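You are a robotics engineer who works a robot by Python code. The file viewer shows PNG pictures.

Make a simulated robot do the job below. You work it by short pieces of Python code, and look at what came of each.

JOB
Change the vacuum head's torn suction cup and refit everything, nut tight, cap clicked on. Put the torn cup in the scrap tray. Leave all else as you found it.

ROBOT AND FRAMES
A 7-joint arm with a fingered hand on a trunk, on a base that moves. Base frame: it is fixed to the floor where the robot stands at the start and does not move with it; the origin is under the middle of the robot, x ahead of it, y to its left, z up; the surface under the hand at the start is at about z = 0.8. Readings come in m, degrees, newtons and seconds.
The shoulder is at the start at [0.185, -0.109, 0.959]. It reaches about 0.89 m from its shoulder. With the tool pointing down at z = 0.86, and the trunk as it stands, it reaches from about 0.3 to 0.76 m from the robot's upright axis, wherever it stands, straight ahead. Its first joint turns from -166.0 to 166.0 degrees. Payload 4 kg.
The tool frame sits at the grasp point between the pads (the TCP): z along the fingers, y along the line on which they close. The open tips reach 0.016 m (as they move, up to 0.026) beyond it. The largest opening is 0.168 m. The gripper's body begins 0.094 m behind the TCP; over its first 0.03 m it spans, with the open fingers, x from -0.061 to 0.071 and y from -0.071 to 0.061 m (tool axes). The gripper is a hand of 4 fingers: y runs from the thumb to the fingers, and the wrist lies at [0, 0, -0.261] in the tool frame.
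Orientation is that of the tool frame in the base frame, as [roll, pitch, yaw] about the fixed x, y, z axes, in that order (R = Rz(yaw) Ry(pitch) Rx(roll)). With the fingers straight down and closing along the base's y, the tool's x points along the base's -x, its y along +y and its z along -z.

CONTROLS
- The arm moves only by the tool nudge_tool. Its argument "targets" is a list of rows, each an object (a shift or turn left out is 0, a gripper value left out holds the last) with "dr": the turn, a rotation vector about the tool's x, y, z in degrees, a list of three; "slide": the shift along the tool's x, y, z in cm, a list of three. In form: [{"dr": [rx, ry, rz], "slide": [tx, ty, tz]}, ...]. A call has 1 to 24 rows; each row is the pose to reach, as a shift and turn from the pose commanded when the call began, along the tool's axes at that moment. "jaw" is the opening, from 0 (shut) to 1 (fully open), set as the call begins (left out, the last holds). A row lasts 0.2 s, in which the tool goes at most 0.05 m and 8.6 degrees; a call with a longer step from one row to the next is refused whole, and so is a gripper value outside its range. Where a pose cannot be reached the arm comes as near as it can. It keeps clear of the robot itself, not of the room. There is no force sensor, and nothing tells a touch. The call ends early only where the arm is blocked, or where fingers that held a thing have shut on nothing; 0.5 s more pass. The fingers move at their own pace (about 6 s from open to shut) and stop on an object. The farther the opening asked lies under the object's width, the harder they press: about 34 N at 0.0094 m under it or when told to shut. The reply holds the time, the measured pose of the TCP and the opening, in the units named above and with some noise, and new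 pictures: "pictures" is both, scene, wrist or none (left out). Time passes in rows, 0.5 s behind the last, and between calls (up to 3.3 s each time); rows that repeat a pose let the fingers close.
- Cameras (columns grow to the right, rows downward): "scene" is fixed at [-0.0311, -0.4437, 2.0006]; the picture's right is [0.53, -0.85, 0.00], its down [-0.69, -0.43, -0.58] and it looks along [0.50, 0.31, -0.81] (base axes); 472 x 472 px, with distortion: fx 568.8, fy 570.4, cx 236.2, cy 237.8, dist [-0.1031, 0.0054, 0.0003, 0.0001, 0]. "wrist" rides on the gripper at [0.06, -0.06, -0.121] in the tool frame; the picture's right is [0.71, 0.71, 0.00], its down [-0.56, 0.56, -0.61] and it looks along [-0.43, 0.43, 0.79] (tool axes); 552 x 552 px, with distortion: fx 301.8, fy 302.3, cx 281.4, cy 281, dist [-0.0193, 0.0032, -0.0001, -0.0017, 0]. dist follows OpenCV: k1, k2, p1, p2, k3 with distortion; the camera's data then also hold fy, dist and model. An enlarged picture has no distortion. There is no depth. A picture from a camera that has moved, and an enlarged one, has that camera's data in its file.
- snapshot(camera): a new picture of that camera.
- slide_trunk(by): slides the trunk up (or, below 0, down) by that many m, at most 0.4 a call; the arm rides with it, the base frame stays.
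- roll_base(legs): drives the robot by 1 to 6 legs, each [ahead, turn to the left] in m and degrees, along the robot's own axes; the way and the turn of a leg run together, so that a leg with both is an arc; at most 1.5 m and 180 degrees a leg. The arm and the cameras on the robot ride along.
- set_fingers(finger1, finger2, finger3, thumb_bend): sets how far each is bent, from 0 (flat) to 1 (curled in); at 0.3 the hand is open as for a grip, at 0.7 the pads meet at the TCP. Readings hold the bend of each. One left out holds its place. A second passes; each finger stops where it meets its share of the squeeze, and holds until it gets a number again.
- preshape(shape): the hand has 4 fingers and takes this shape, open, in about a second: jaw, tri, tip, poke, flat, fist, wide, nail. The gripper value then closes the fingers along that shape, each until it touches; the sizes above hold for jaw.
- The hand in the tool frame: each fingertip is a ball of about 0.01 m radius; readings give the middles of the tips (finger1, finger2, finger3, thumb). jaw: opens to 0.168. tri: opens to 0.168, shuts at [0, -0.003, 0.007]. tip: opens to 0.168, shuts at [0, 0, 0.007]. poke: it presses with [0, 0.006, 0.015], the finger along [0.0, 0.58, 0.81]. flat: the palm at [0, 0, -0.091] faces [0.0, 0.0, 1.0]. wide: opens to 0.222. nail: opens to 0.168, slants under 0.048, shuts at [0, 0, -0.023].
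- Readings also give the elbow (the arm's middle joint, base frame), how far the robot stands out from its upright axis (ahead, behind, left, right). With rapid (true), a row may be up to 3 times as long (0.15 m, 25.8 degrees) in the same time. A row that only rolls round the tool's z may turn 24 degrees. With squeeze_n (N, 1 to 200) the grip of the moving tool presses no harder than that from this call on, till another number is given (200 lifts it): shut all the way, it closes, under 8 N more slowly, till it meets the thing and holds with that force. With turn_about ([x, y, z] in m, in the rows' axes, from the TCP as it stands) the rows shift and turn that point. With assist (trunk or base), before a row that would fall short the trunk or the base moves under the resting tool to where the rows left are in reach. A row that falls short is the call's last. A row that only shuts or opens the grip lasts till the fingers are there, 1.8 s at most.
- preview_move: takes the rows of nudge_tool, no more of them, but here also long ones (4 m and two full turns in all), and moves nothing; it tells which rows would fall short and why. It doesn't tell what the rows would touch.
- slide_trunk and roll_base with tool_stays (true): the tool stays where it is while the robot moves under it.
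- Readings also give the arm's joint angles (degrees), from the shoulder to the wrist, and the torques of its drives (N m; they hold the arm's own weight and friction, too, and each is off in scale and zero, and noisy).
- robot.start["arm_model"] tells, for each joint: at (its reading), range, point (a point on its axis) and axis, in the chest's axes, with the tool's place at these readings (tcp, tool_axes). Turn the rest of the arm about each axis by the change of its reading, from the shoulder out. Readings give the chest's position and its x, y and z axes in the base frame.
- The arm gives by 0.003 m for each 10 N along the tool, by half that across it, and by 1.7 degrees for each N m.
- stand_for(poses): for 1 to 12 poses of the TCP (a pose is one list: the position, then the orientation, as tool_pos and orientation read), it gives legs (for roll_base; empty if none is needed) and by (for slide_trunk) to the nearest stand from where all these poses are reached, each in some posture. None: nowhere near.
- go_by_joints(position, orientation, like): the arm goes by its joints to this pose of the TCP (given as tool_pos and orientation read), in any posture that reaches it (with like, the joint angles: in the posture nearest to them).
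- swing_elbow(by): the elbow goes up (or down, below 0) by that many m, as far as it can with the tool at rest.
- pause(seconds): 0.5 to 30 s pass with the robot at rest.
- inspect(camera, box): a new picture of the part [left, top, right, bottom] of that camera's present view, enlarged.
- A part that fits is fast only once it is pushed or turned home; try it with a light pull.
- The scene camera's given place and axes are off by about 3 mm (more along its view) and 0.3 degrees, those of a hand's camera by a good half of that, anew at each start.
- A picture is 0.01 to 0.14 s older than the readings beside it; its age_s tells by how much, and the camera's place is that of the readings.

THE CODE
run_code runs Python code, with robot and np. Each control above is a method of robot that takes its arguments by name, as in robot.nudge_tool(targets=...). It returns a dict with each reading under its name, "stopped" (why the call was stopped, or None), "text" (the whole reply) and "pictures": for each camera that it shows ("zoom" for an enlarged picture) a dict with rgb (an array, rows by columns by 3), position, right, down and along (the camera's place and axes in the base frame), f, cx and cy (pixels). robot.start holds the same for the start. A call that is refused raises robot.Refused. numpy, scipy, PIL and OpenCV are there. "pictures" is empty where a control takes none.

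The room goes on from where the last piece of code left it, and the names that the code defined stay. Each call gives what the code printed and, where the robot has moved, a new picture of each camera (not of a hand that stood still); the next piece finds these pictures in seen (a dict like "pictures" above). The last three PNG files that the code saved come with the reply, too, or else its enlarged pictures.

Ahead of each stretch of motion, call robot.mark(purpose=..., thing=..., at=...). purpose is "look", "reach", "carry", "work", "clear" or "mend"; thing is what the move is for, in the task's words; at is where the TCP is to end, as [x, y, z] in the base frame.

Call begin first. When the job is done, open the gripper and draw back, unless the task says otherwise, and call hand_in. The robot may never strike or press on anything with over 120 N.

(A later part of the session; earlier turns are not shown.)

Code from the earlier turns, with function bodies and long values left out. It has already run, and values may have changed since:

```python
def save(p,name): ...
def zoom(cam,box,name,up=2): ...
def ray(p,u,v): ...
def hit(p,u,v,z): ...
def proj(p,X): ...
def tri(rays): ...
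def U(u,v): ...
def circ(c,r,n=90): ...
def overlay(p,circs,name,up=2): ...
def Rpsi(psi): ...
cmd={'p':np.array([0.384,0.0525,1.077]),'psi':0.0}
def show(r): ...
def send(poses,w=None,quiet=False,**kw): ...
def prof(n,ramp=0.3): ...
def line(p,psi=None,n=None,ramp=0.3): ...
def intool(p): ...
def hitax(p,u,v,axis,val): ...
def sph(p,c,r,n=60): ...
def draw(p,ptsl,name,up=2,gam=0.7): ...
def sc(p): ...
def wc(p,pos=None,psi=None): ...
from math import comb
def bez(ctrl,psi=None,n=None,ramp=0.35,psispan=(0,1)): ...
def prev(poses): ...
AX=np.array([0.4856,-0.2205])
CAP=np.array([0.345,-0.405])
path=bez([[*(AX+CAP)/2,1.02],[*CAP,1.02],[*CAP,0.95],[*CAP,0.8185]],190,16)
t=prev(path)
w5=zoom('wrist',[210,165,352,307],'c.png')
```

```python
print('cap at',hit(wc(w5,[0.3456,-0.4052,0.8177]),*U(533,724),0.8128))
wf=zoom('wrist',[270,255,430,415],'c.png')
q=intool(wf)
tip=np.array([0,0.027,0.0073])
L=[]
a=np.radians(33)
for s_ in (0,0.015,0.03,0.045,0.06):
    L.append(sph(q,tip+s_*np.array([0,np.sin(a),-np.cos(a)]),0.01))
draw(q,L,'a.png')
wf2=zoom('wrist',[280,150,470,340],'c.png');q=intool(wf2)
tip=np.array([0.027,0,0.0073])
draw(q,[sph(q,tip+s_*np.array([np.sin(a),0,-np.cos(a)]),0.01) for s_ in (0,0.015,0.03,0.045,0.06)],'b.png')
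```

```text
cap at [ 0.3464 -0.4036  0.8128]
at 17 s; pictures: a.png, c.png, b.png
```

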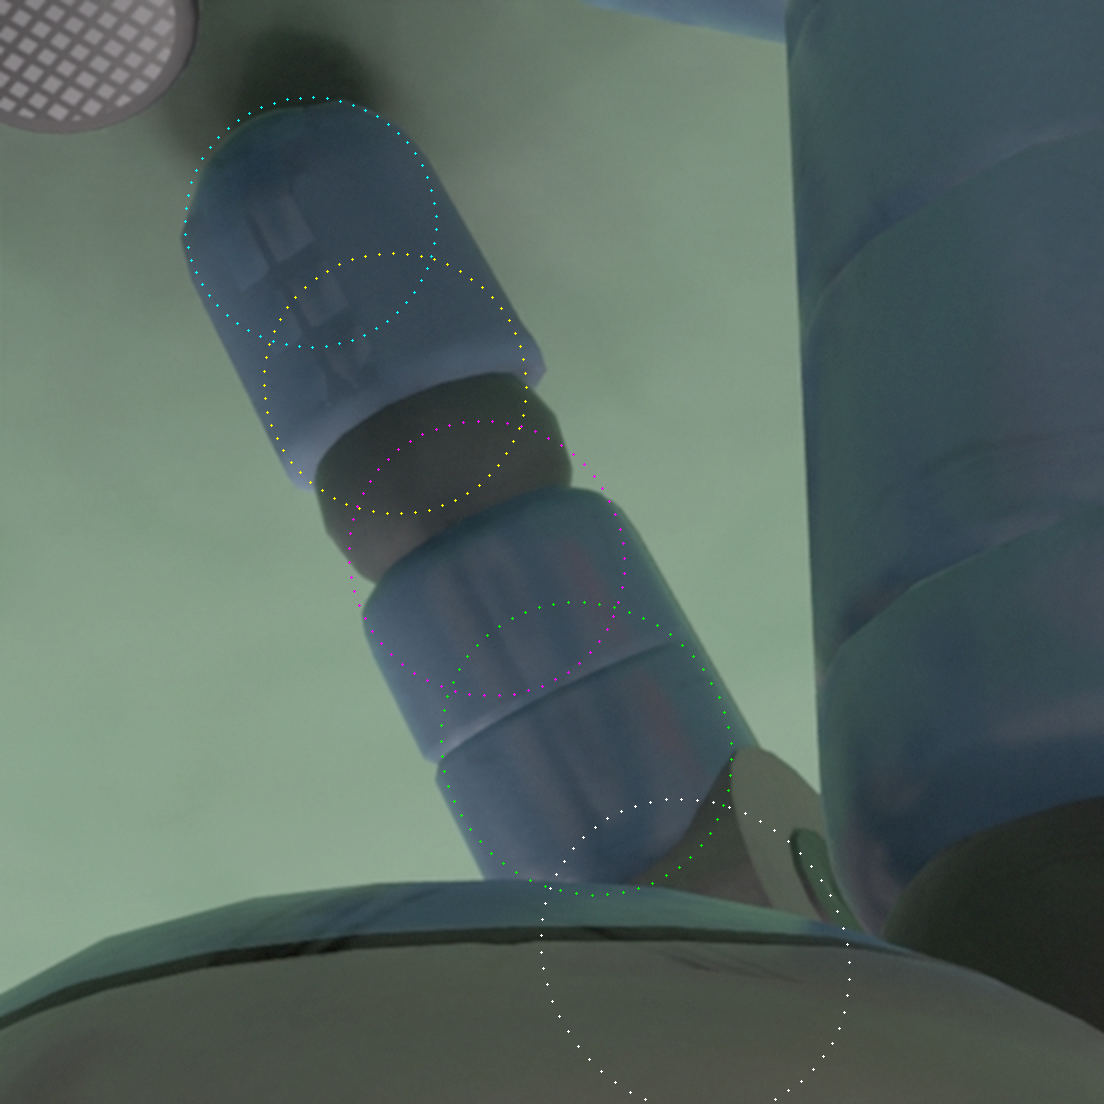

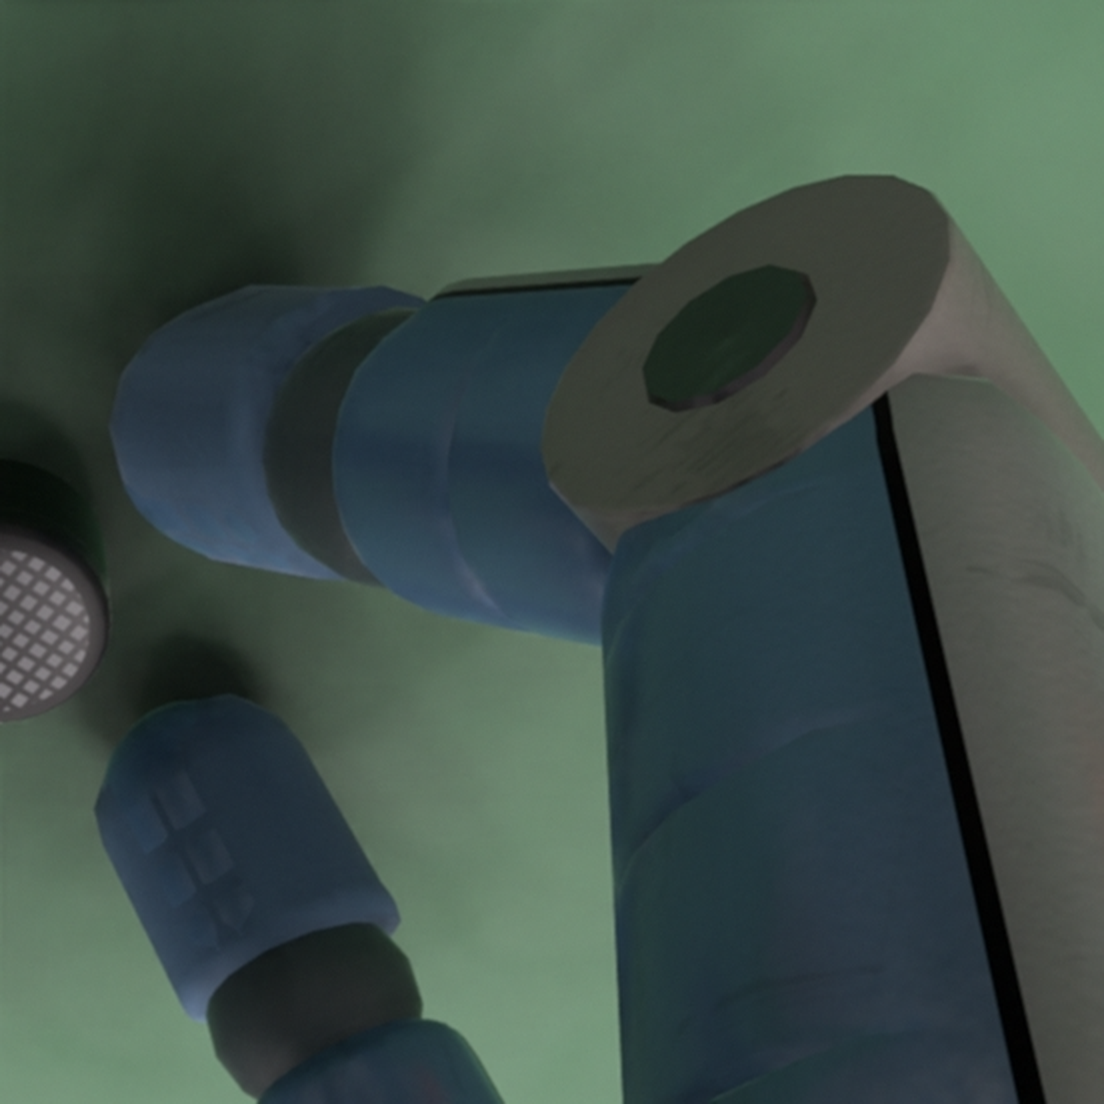

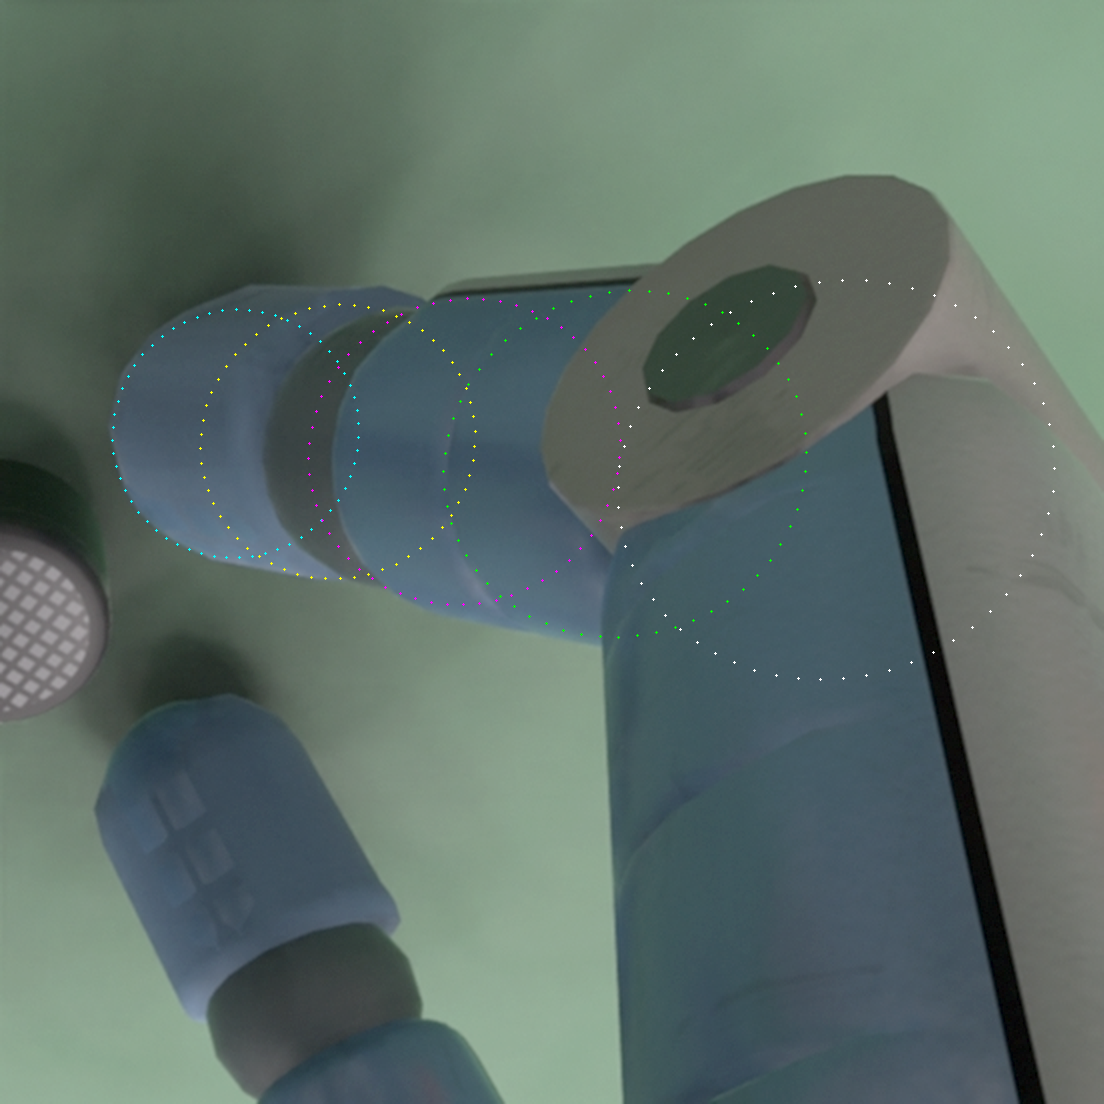

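```python
CAPat=np.array([0.3464,-0.4036])
from scipy.ndimage import gaussian_filter1d
def via(pts,psi=None,n=None,rad=None,ramp=0.3):
    # polyline with rounded corners (rad per corner: lengths before, after)
    P=[cmd['p']]+[np.array(c,float) for c in pts];out=[P[0]]
    for i in range(1,len(P)-1):
        a,b=rad[i-1];u=(P[i-1]-P[i]);v=(P[i+1]-P[i])
        A=P[i]+u/np.linalg.norm(u)*a;B=P[i]+v/np.linalg.norm(v)*b
        for t in np.linspace(0,1,40): out.append((1-t)**2*A+2*t*(1-t)*P[i]+t*t*B)
    out.append(P[-1]);B=np.array(out)
    s=np.r_[0,np.cumsum(np.linalg.norm(np.diff(B,axis=0),axis=1))];L=s[-1]
    psi=cmd['psi'] if psi is None else psi
    if n is None: n=int(min(24,max(4,np.ceil(L/0.022),np.ceil(abs(psi-cmd['psi'])/6.3))))
    return [(np.array([np.interp(a*L,s,B[:,j]) for j in range(3)]),cmd['psi']+(psi-cmd['psi'])*q) for a,q in zip(prof(n,ramp),prof(n,0.22))]
def pr(path):
    for p,ps in path: print(p,round(ps),round(np.linalg.norm(p[:2]-AX),3))
path=via([[*CAP,1.015],[*AX,1.015],[*AX,0.972]],270,19,[(0.13,0.09),(0.05,0.035)],ramp=0.35)
pr(path);t=prev(path);print(t)
if t.startswith('every'):
    robot.mark(purpose='reach',thing='nut',at=[*AX,0.955])
    r=send(path,w=0.030)
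    w6=zoom('wrist',[210,165,352,307],'c.png');P6=(cmd['p'].copy(),cmd['psi'])
    model2=[(0.969,0.050),(0.9586,0.004),(0.9494,0.005),(0.9494,0.014),(0.939,0.014),(0.926,0.020),(0.923,0.029)]
    draw(wc(w6),[circ((*AX,h),rr,70) for h,rr in model2],'c.png')
    s6=zoom('scene',[236,273,315,352],'b.png')
```

```text
[ 0.345  -0.405   0.8193] 191 0.232
[ 0.345  -0.405   0.8269] 193 0.232
[ 0.345  -0.405   0.8396] 196 0.232
[ 0.345  -0.405   0.8574] 200 0.232
[ 0.345  -0.405   0.8802] 206 0.232
[ 0.3455 -0.4044  0.9081] 211 0.231
[ 0.3483 -0.4007  0.9407] 217 0.227
[ 0.355  -0.3919  0.9725] 222 0.215
[ 0.3677 -0.3752  0.9986] 227 0.195
[ 0.3861 -0.3511  1.0127] 233 0.164
[ 0.4064 -0.3244  1.015 ] 238 0.131
[ 0.4269 -0.2976  1.015 ] 243 0.097
[ 0.4469 -0.2713  1.015 ] 249 0.064
[ 0.4638 -0.2492  1.0142] 254 0.036
[ 0.4769 -0.232   1.0075] 260 0.014
[ 0.4839 -0.2227  0.9945] 264 0.003
[ 0.4856 -0.2205  0.9821] 267 0.0
[ 0.4856 -0.2205  0.9745] 269 0.0
[ 0.4856 -0.2205  0.972 ] 270 0.0
every row is in reach
fingertips at the last pose, as now bent (base frame): [[0.485, -0.247, 0.965], [0.457, -0.22, 0.965], [0.485, -0.193, 0.965], [0.512, -0.22, 0.965]]
t 21.3 stopped None | cmd [ 0.4856 -0.2205  0.972 ] 270.0 | meas [0.4856, -0.2201, 0.9722] err mm [0.  0.4 0.2] rot err [-0.   0.3  0.1] | w 0.0292
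   tips [[0.0239, -0.0001, 0.0071], [0.0002, 0.0246, 0.0073], [-0.0236, -0.0001, 0.0066], [-0.0001, -0.0247, 0.0071]] bend [0.63, 0.63, 0.63, 0.63]
   q [30.1, -4.4, -0.4, 111.2, 0.3, 69.4, 153.9] tau [-0.04, 0.17, -8.54, -6.99, 0.03, -0.04, 0.0] chest [0.0009, -0.0005, 1.0392]
at 21 s; pictures: scene, wrist, c.png, b.png
```

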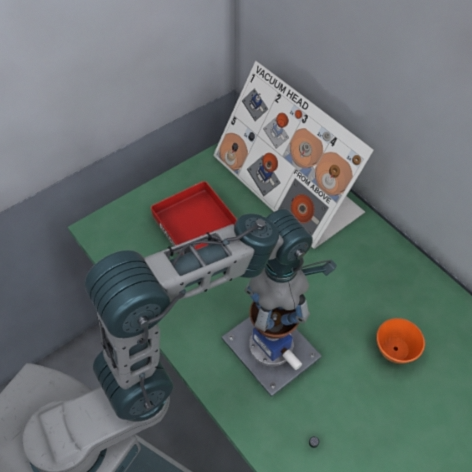

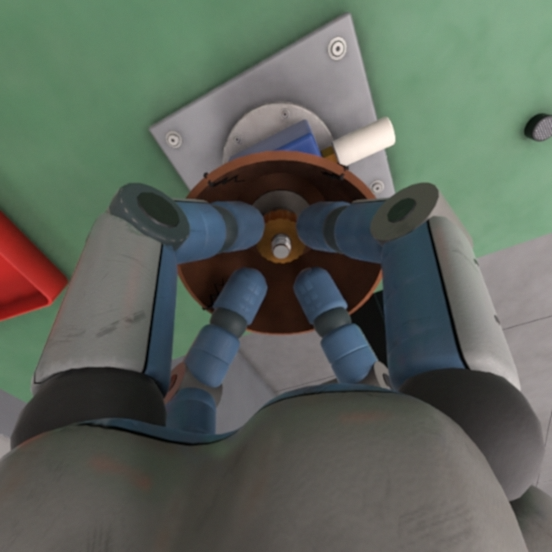

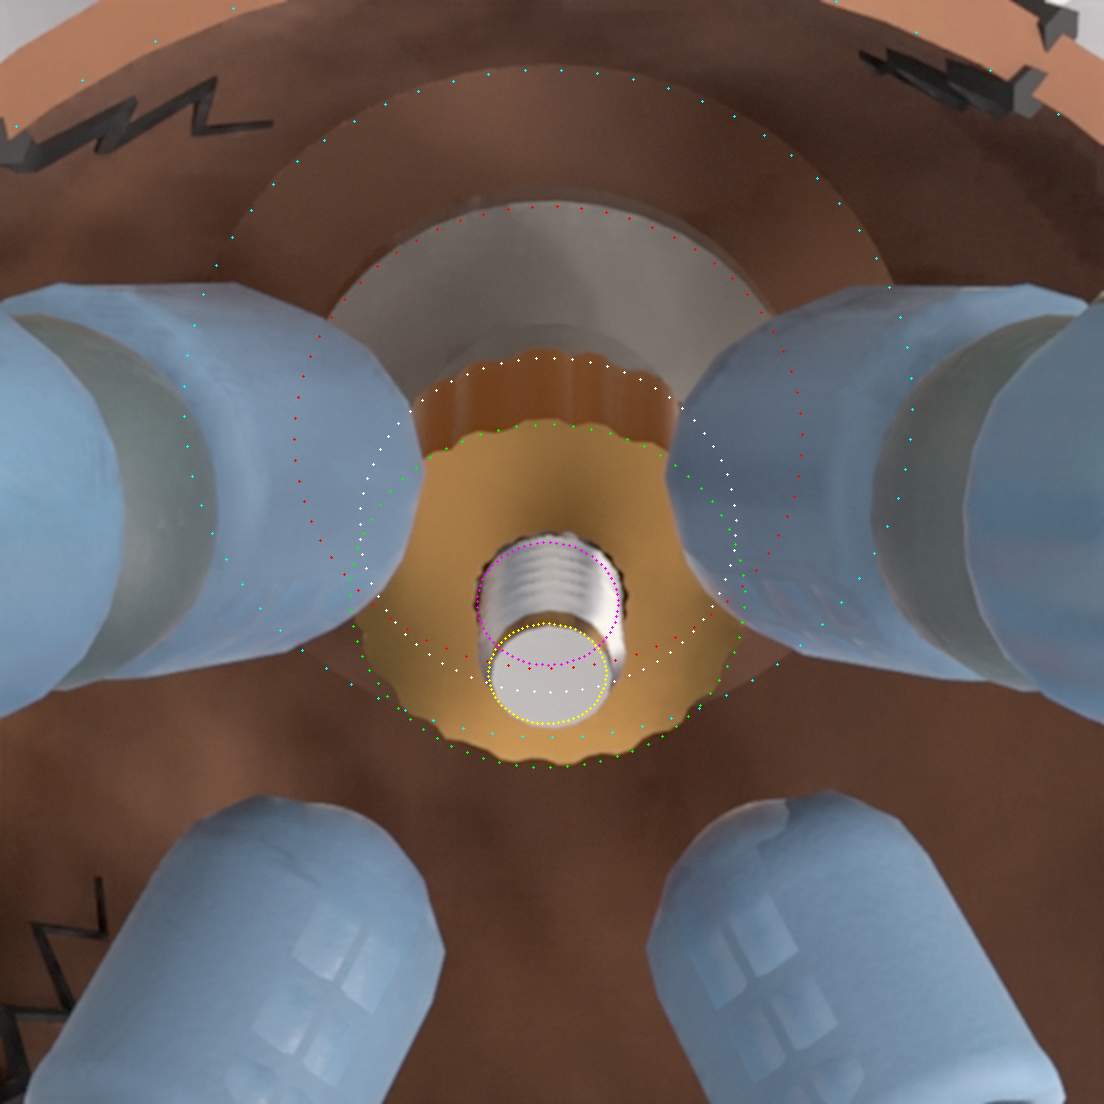

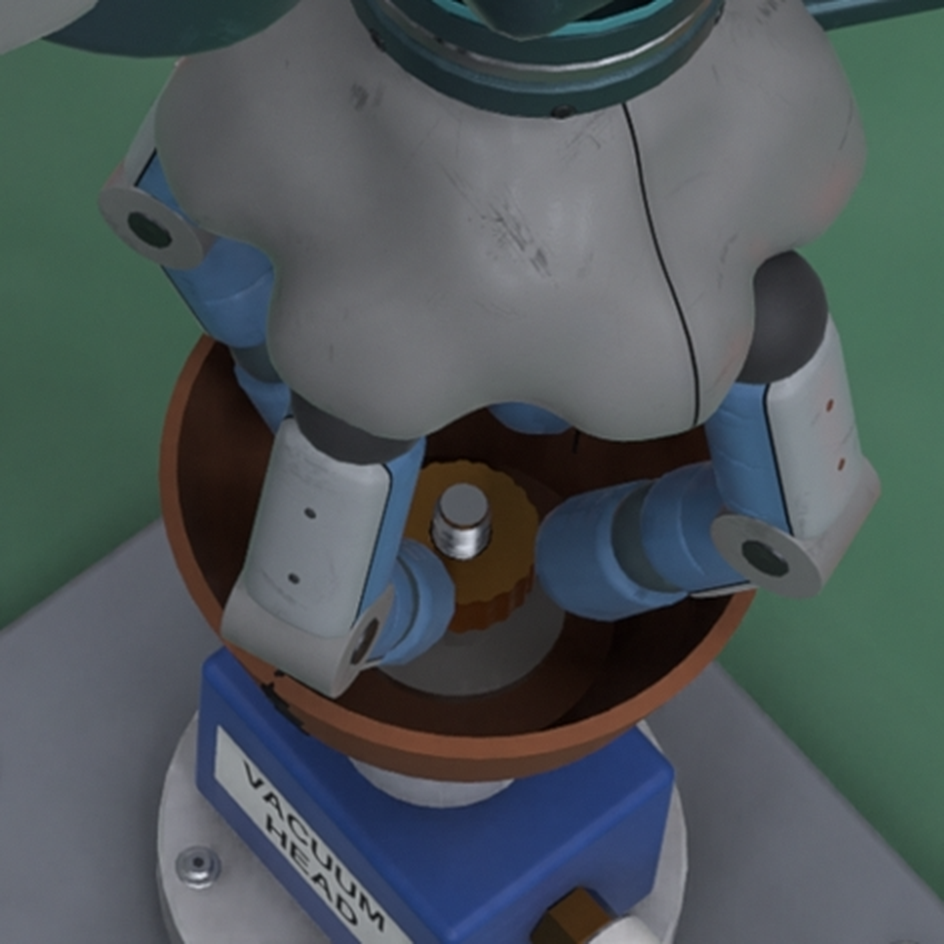

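```python
r=send(line([*AX,0.9535],None,5))
w7=zoom('wrist',[210,165,352,307],'c.png')
s7=zoom('scene',[236,273,315,352],'b.png')
```

```text
t 22.7 stopped None | cmd [ 0.4856 -0.2205  0.9535] 270.0 | meas [0.4853, -0.2204, 0.958] err mm [-0.3  0.1  4.5] rot err [-0.2 -0.1  0.2] | w 0.0292
   tips [[0.022, 0.0001, 0.0063], [0.0, 0.0222, 0.0065], [-0.0233, 0.0005, 0.0062], [-0.0005, -0.0229, 0.0059]] bend [0.64, 0.64, 0.64, 0.63]
   q [30.0, -4.2, 0.2, 113.5, 0.3, 66.1, 153.7] tau [0.0, 0.19, -5.22, -3.41, -0.02, -0.3, 0.04] chest [-0.0001, -0.0001, 1.0387]
at 23 s; pictures: scene, wrist, c.png, b.png
```

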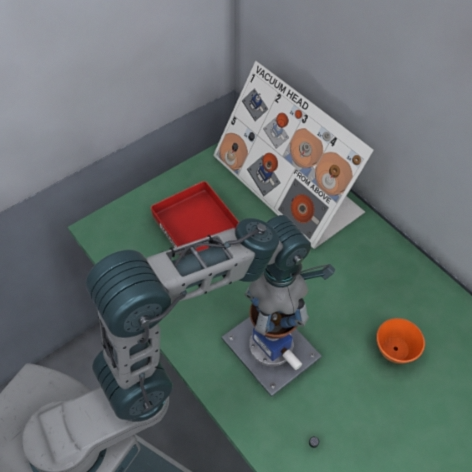

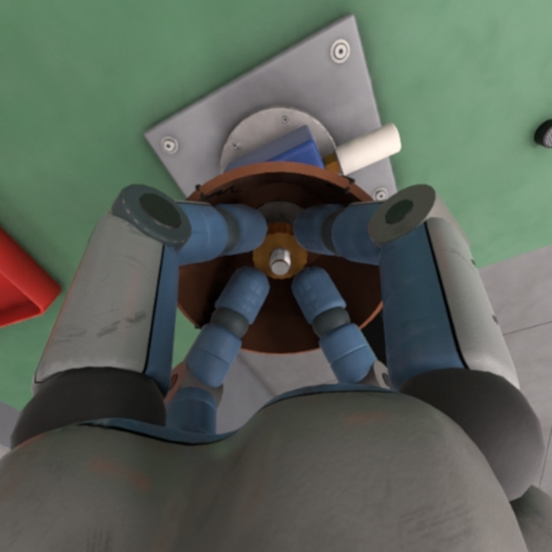

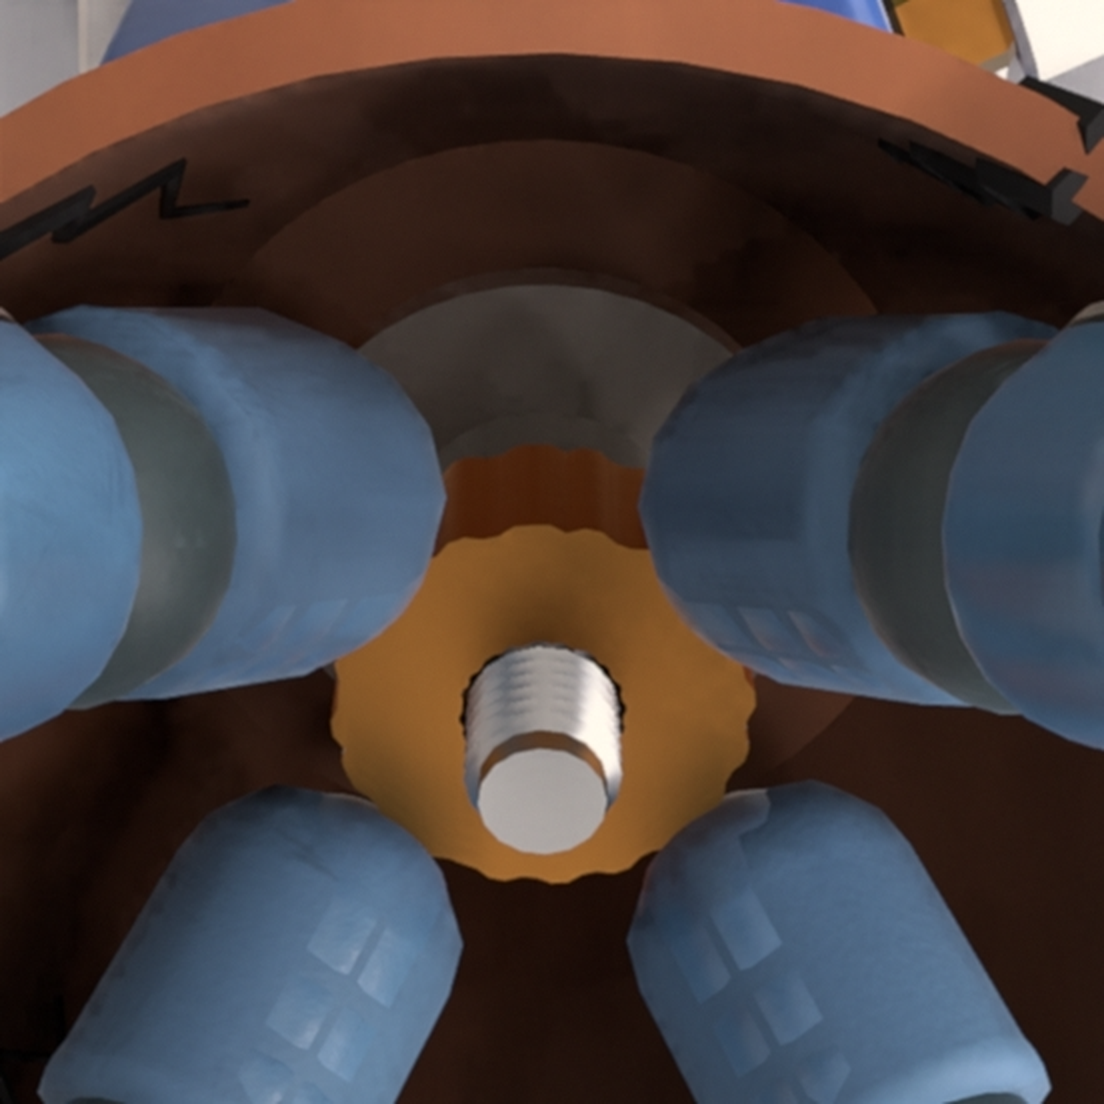

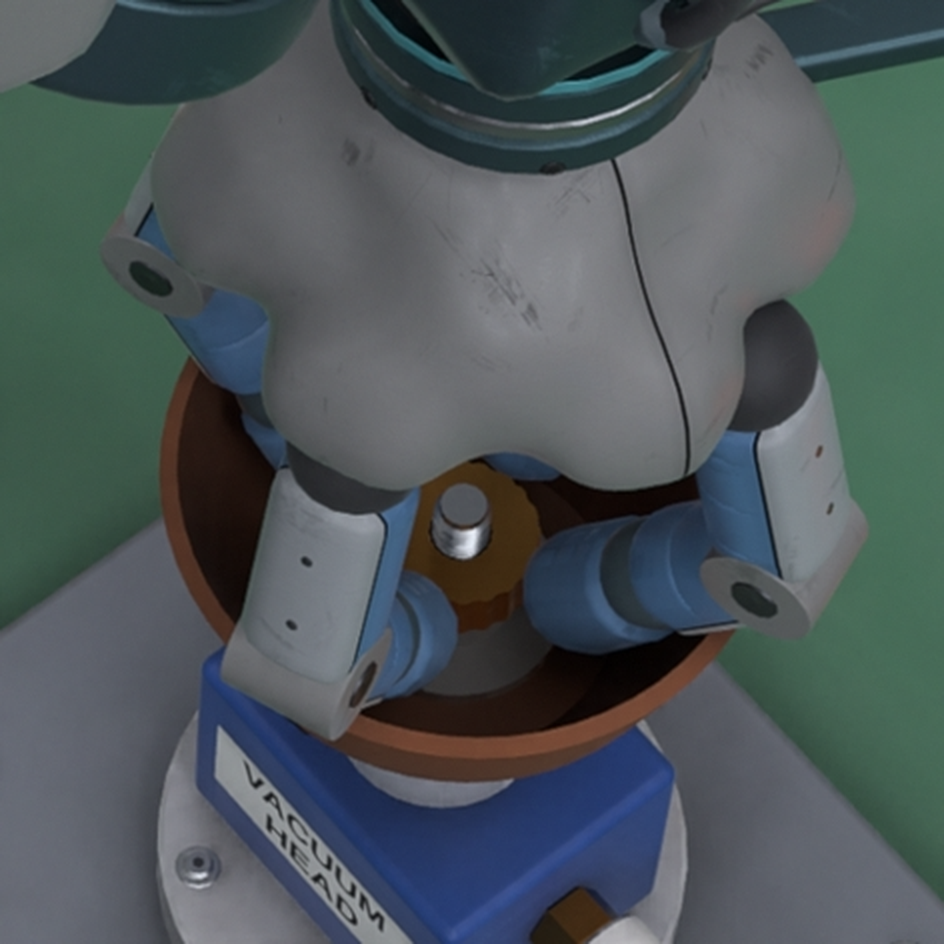

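```python
r=send(line([*AX,0.954],None,3),w=0.0,squeeze_n=34)
w7=zoom('wrist',[210,165,352,307],'c.png')
s7=zoom('scene',[236,273,315,352],'b.png')
```

```text
t 24.3 stopped None | cmd [ 0.4856 -0.2205  0.954 ] 270.0 | meas [0.4858, -0.2204, 0.9599] err mm [0.2 0.1 5.9] rot err [-0.4 -0.3  0.1] | w 0.0226
   tips [[0.0121, 0.0001, 0.0031], [0.0001, 0.0131, 0.0035], [-0.0129, 0.0001, 0.0026], [0.0002, -0.0132, 0.0028]] bend [0.7, 0.7, 0.7, 0.66]
   q [30.0, -4.2, 0.0, 113.4, 0.3, 66.3, 153.7] tau [-0.57, -0.14, -2.9, -1.89, -0.05, 0.25, -0.02] chest [-0.0002, -0.0001, 1.0388]
at 24 s; pictures: scene, wrist, c.png, b.png
```

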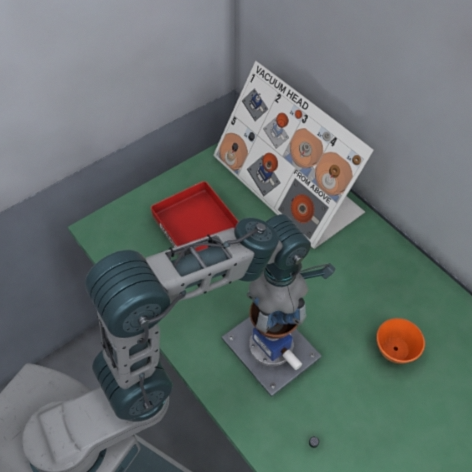

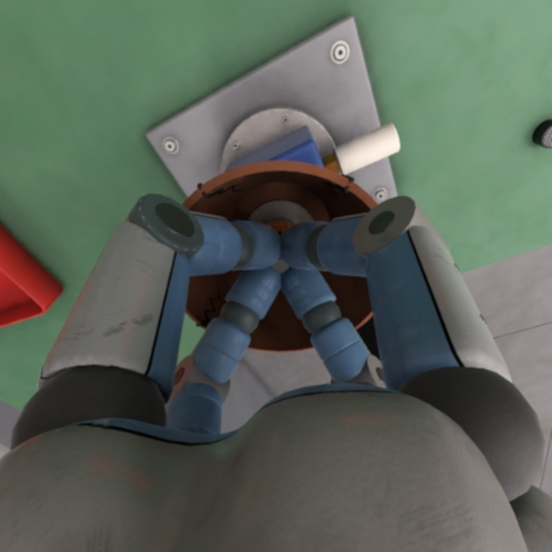

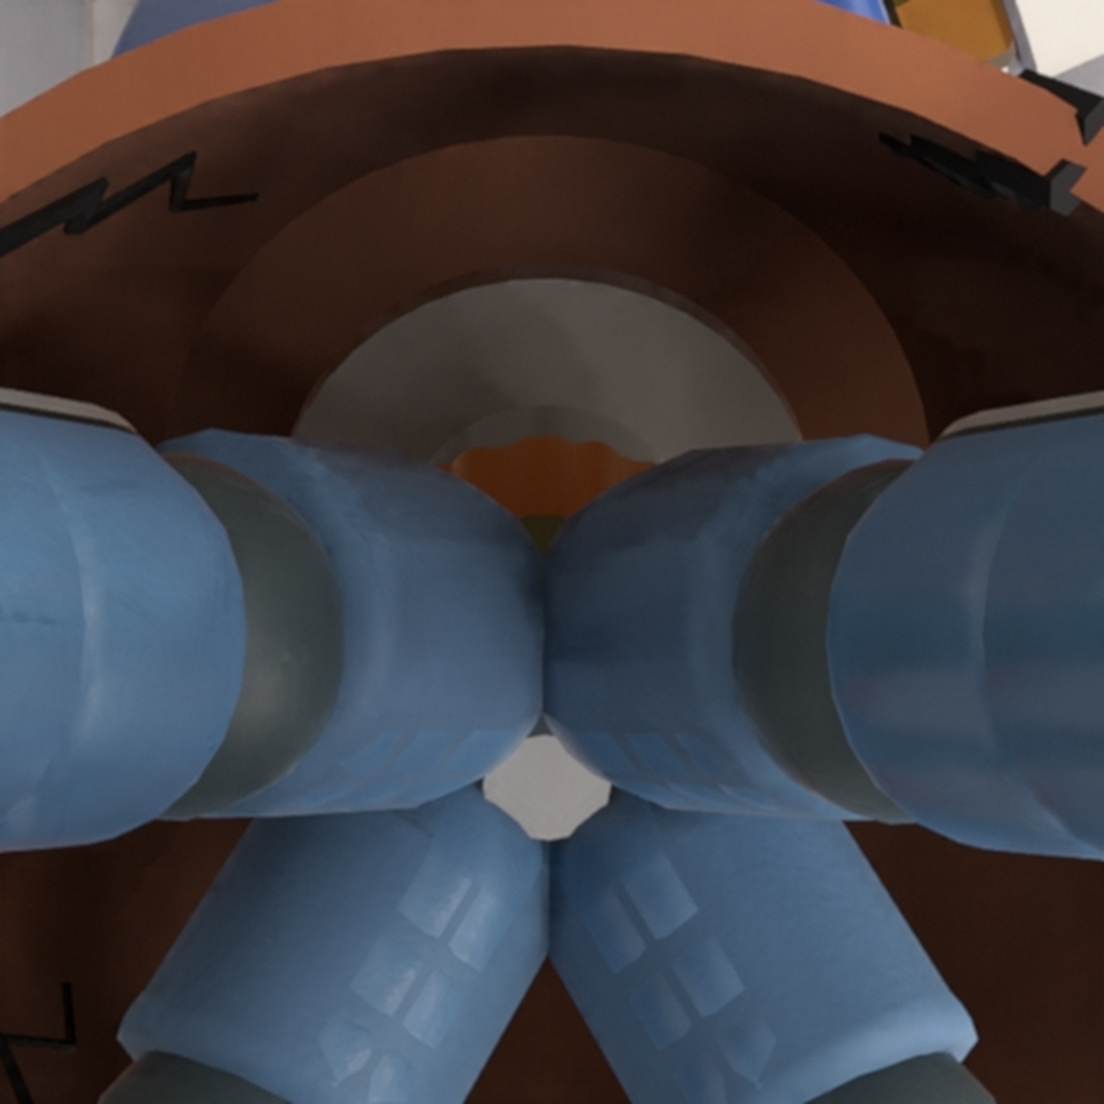

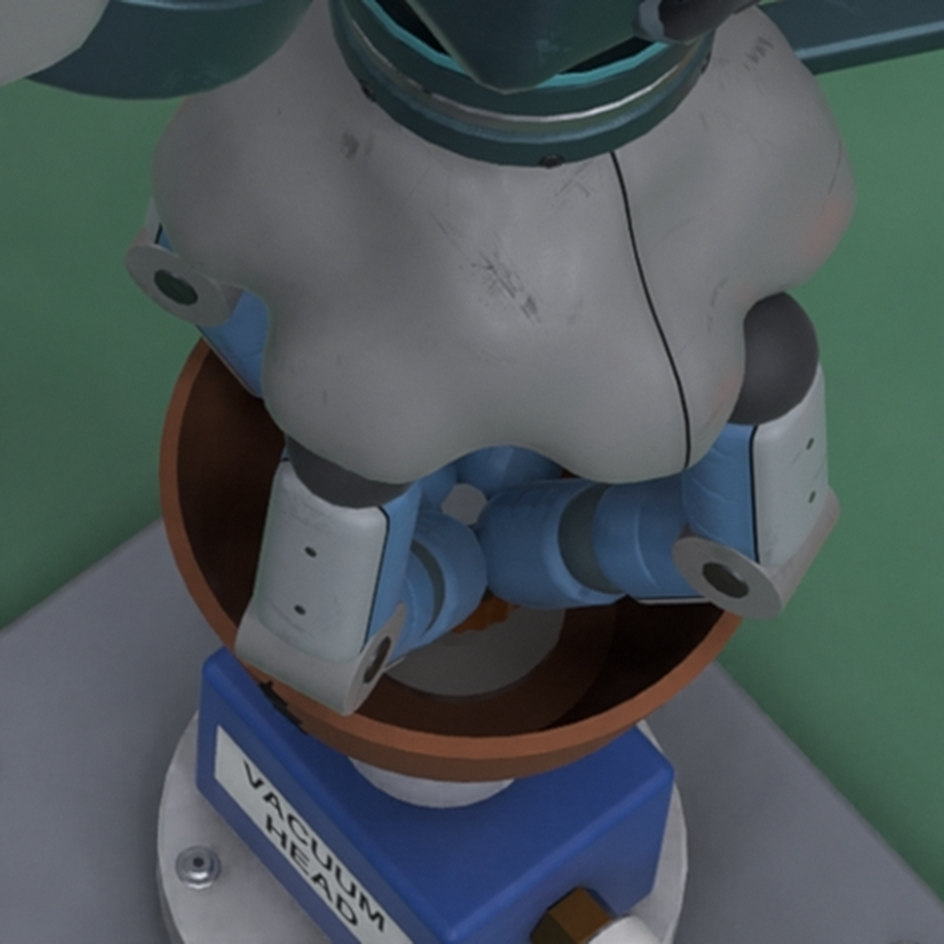

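```python
robot.mark(purpose='mend',thing='nut',at=[*AX,0.956])
r=send([(np.r_[AX,z],270) for z in (0.959,0.961,0.961,0.960,0.958,0.9565,0.956)],w=0.033)
w7=zoom('wrist',[210,165,352,307],'c.png')
s7=zoom('scene',[236,273,315,352],'b.png')
```

```text
t 26.2 stopped None | cmd [ 0.4856 -0.2205  0.956 ] 270.0 | meas [0.4857, -0.2201, 0.96] err mm [0.1 0.4 4. ] rot err [-0.2 -0.2  0.3] | w 0.033
   tips [[0.025, -0.0001, 0.0064], [0.0004, 0.0246, 0.006], [-0.0253, 0.0001, 0.0054], [-0.0008, -0.0258, 0.0074]] bend [0.63, 0.63, 0.63, 0.62]
   q [29.9, -3.9, 0.0, 113.4, 0.1, 66.4, 153.7] tau [0.1, 0.2, -5.38, -3.62, -0.16, -0.15, 0.08] chest [0.0, -0.0002, 1.0387]
at 26 s; pictures: scene, wrist, c.png, b.png
```

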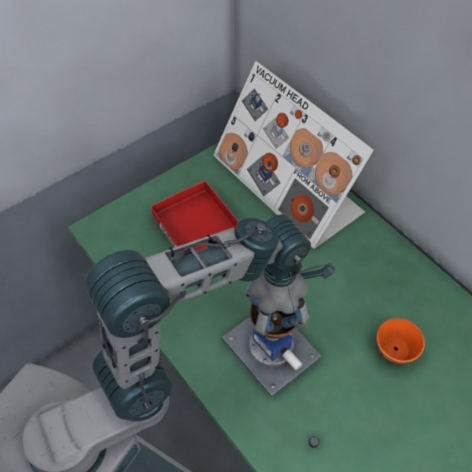

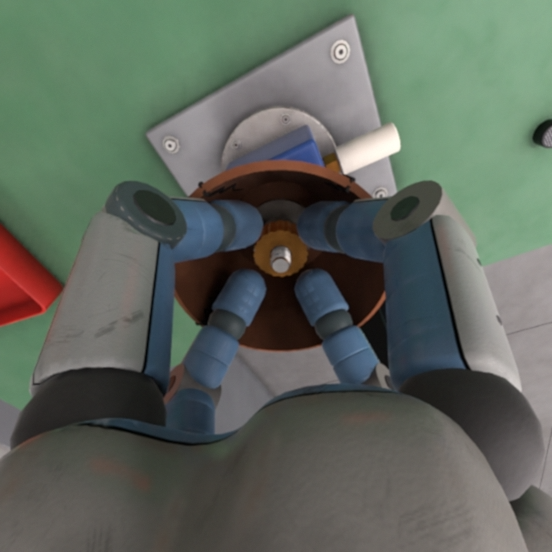

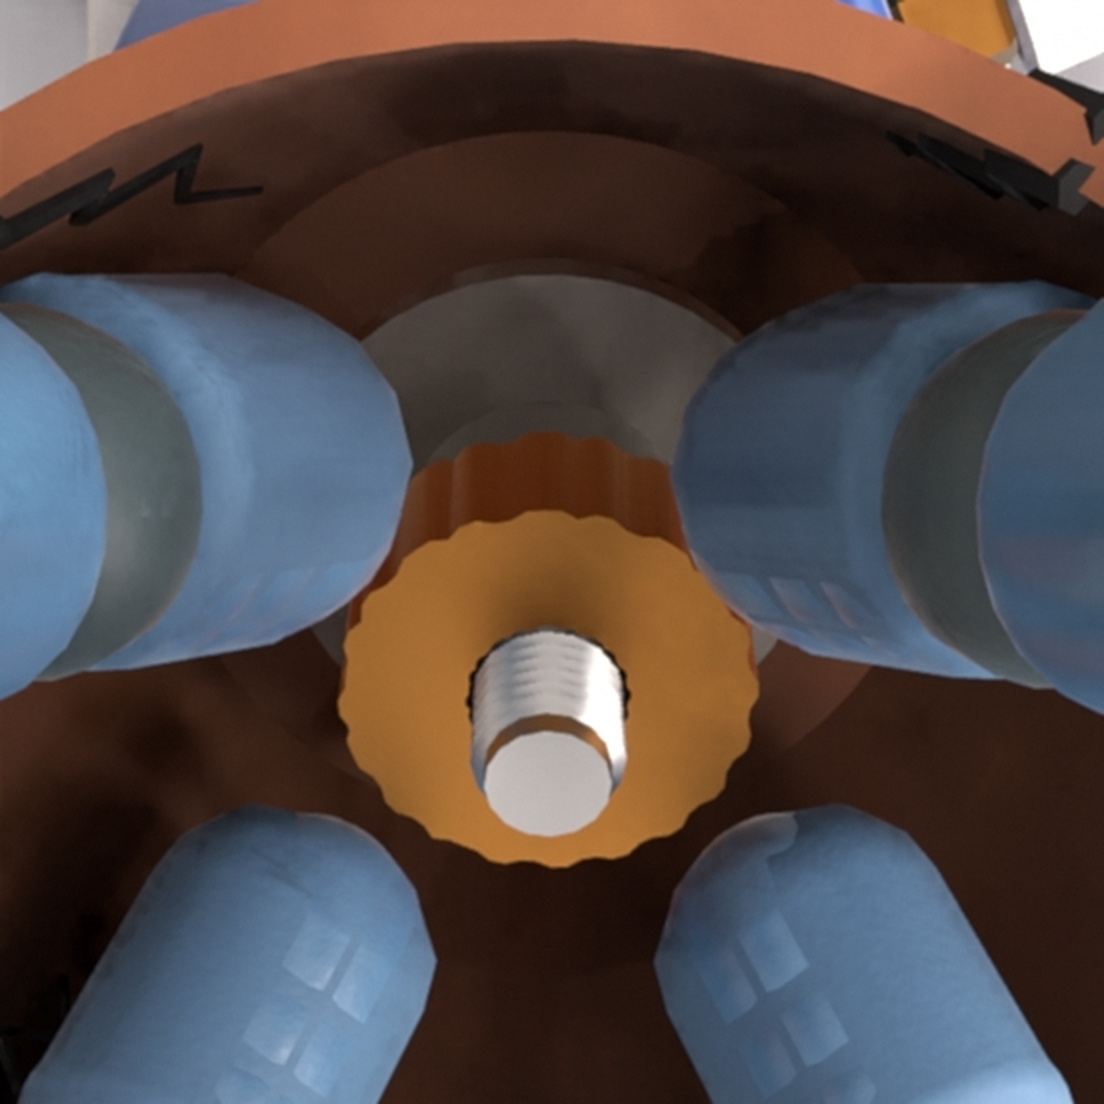

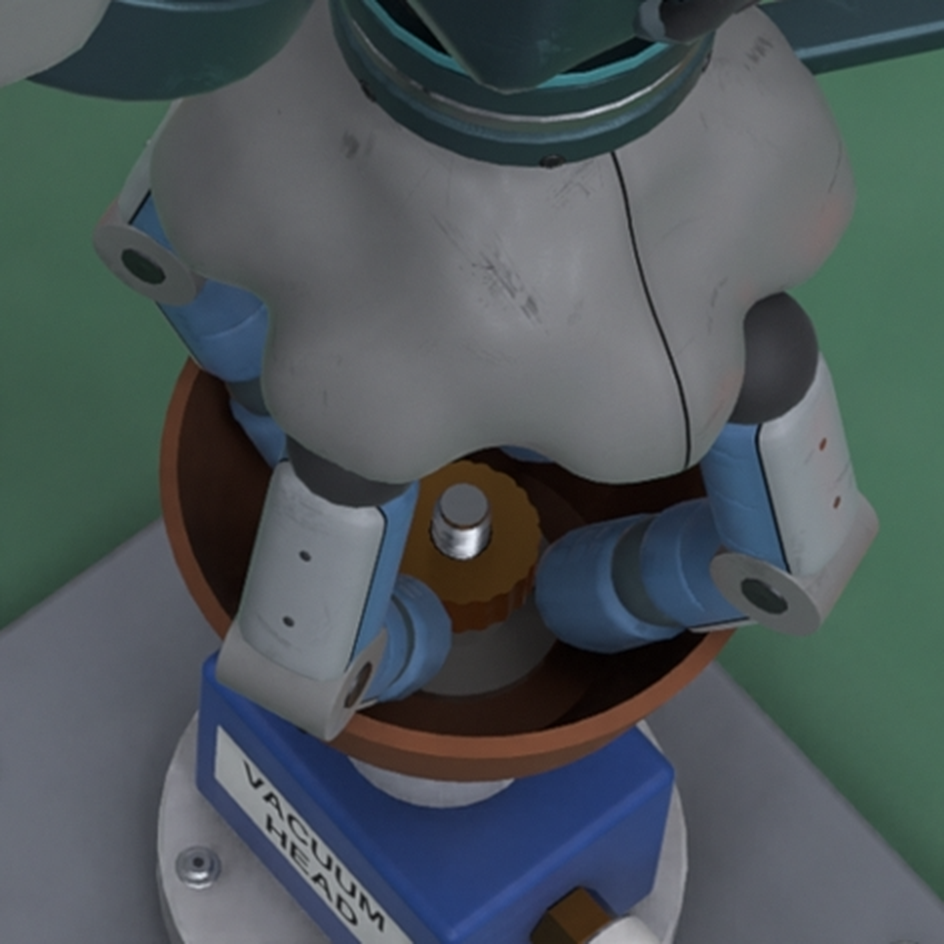

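```python
robot.mark(purpose='reach',thing='nut',at=[*AX,0.956])
r=send(line([*AX,0.9545],None,3),w=0.0,squeeze_n=10)
def ti(r):
    T=np.array(r['fingertips']);print('   r_t',np.round(np.hypot(T[:,0],T[:,1])*1e3,1),'tip z',np.round(r['tool_pos'][2]-T[:,2],4))
ti(r)
w7=zoom('wrist',[210,165,352,307],'c.png')
s7=zoom('scene',[236,273,315,352],'b.png')
```

```text
t 27.6 stopped None | cmd [ 0.4856 -0.2205  0.9545] 270.0 | meas [0.486, -0.2206, 0.9567] err mm [ 0.4 -0.1  2.2] rot err [ 0.  -0.1  0.2] | w 0.023
   tips [[0.0195, 0.0004, 0.0058], [-0.0005, 0.0208, 0.0059], [-0.0196, 0.0, 0.0057], [-0.0002, -0.0192, 0.0064]] bend [0.65, 0.65, 0.65, 0.65]
   q [29.9, -4.0, 0.4, 113.6, 0.2, 66.0, 153.7] tau [0.13, 0.1, -7.18, -5.16, -0.09, 0.06, 0.03] chest [0.0003, -0.0003, 1.0387]
   r_t [19.5 20.8 19.6 19.2] tip z [0.9509 0.9508 0.951  0.9503]
at 28 s; pictures: scene, wrist, c.png, b.png
```

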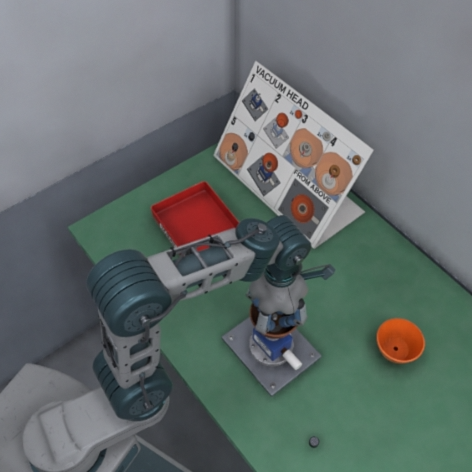

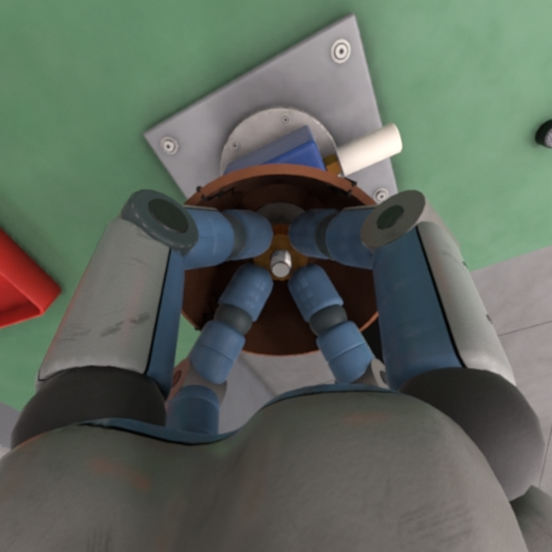

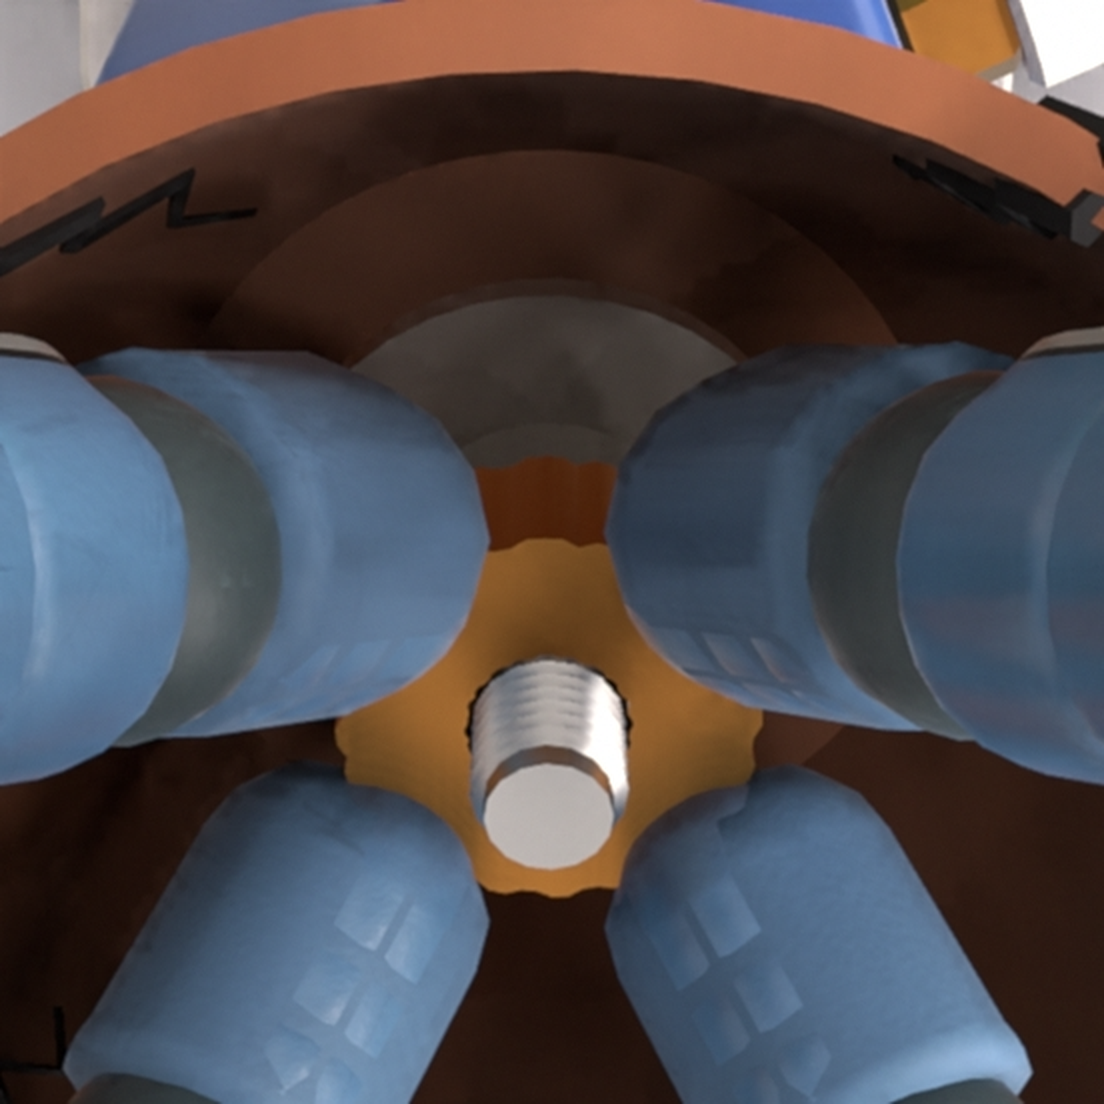

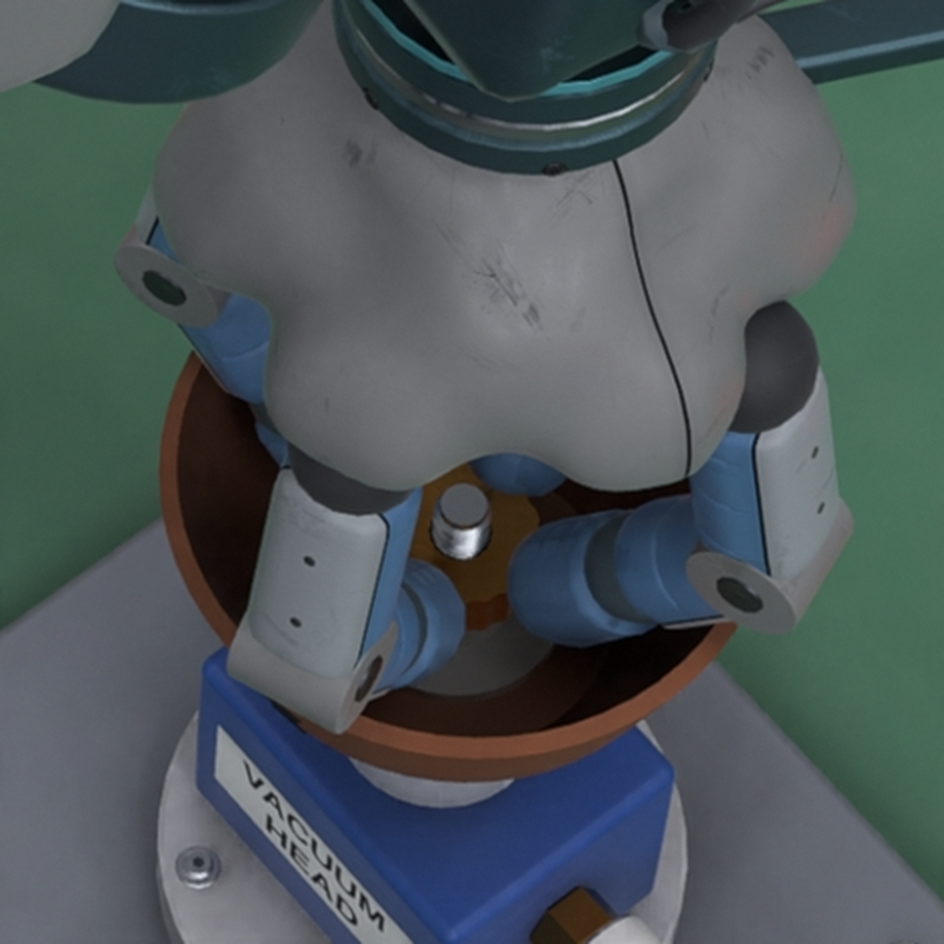

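```python
robot.mark(purpose='work',thing='nut',at=[*AX,0.9545])
r=send(line([*AX,0.9545],225,6),w=0.0,squeeze_n=16)
ti(r)
w8=zoom('wrist',[210,165,352,307],'c.png')
s8=zoom('scene',[236,273,315,352],'b.png')
```

```text
t 29.2 stopped None | cmd [ 0.4856 -0.2205  0.9545] 225.0 | meas [0.4859, -0.2202, 0.957] err mm [0.3 0.3 2.5] rot err [-0.07 -0.21 -0.3 ] | w 0.023
   tips [[0.0195, 0.0004, 0.0058], [0.0, 0.0193, 0.0048], [-0.019, 0.0004, 0.0064], [-0.0002, -0.0192, 0.0064]] bend [0.66, 0.66, 0.66, 0.65]
   q [37.0, -14.7, 0.9, 113.0, 0.0, 66.0, 112.8] tau [0.63, -0.13, -6.25, -5.05, -0.15, 0.15, -0.06] chest [0.0003, -0.0003, 1.0389]
   r_t [19.5 19.3 19.  19.2] tip z [0.9512 0.9522 0.9506 0.9506]
at 29 s; pictures: scene, wrist, c.png, b.png
```

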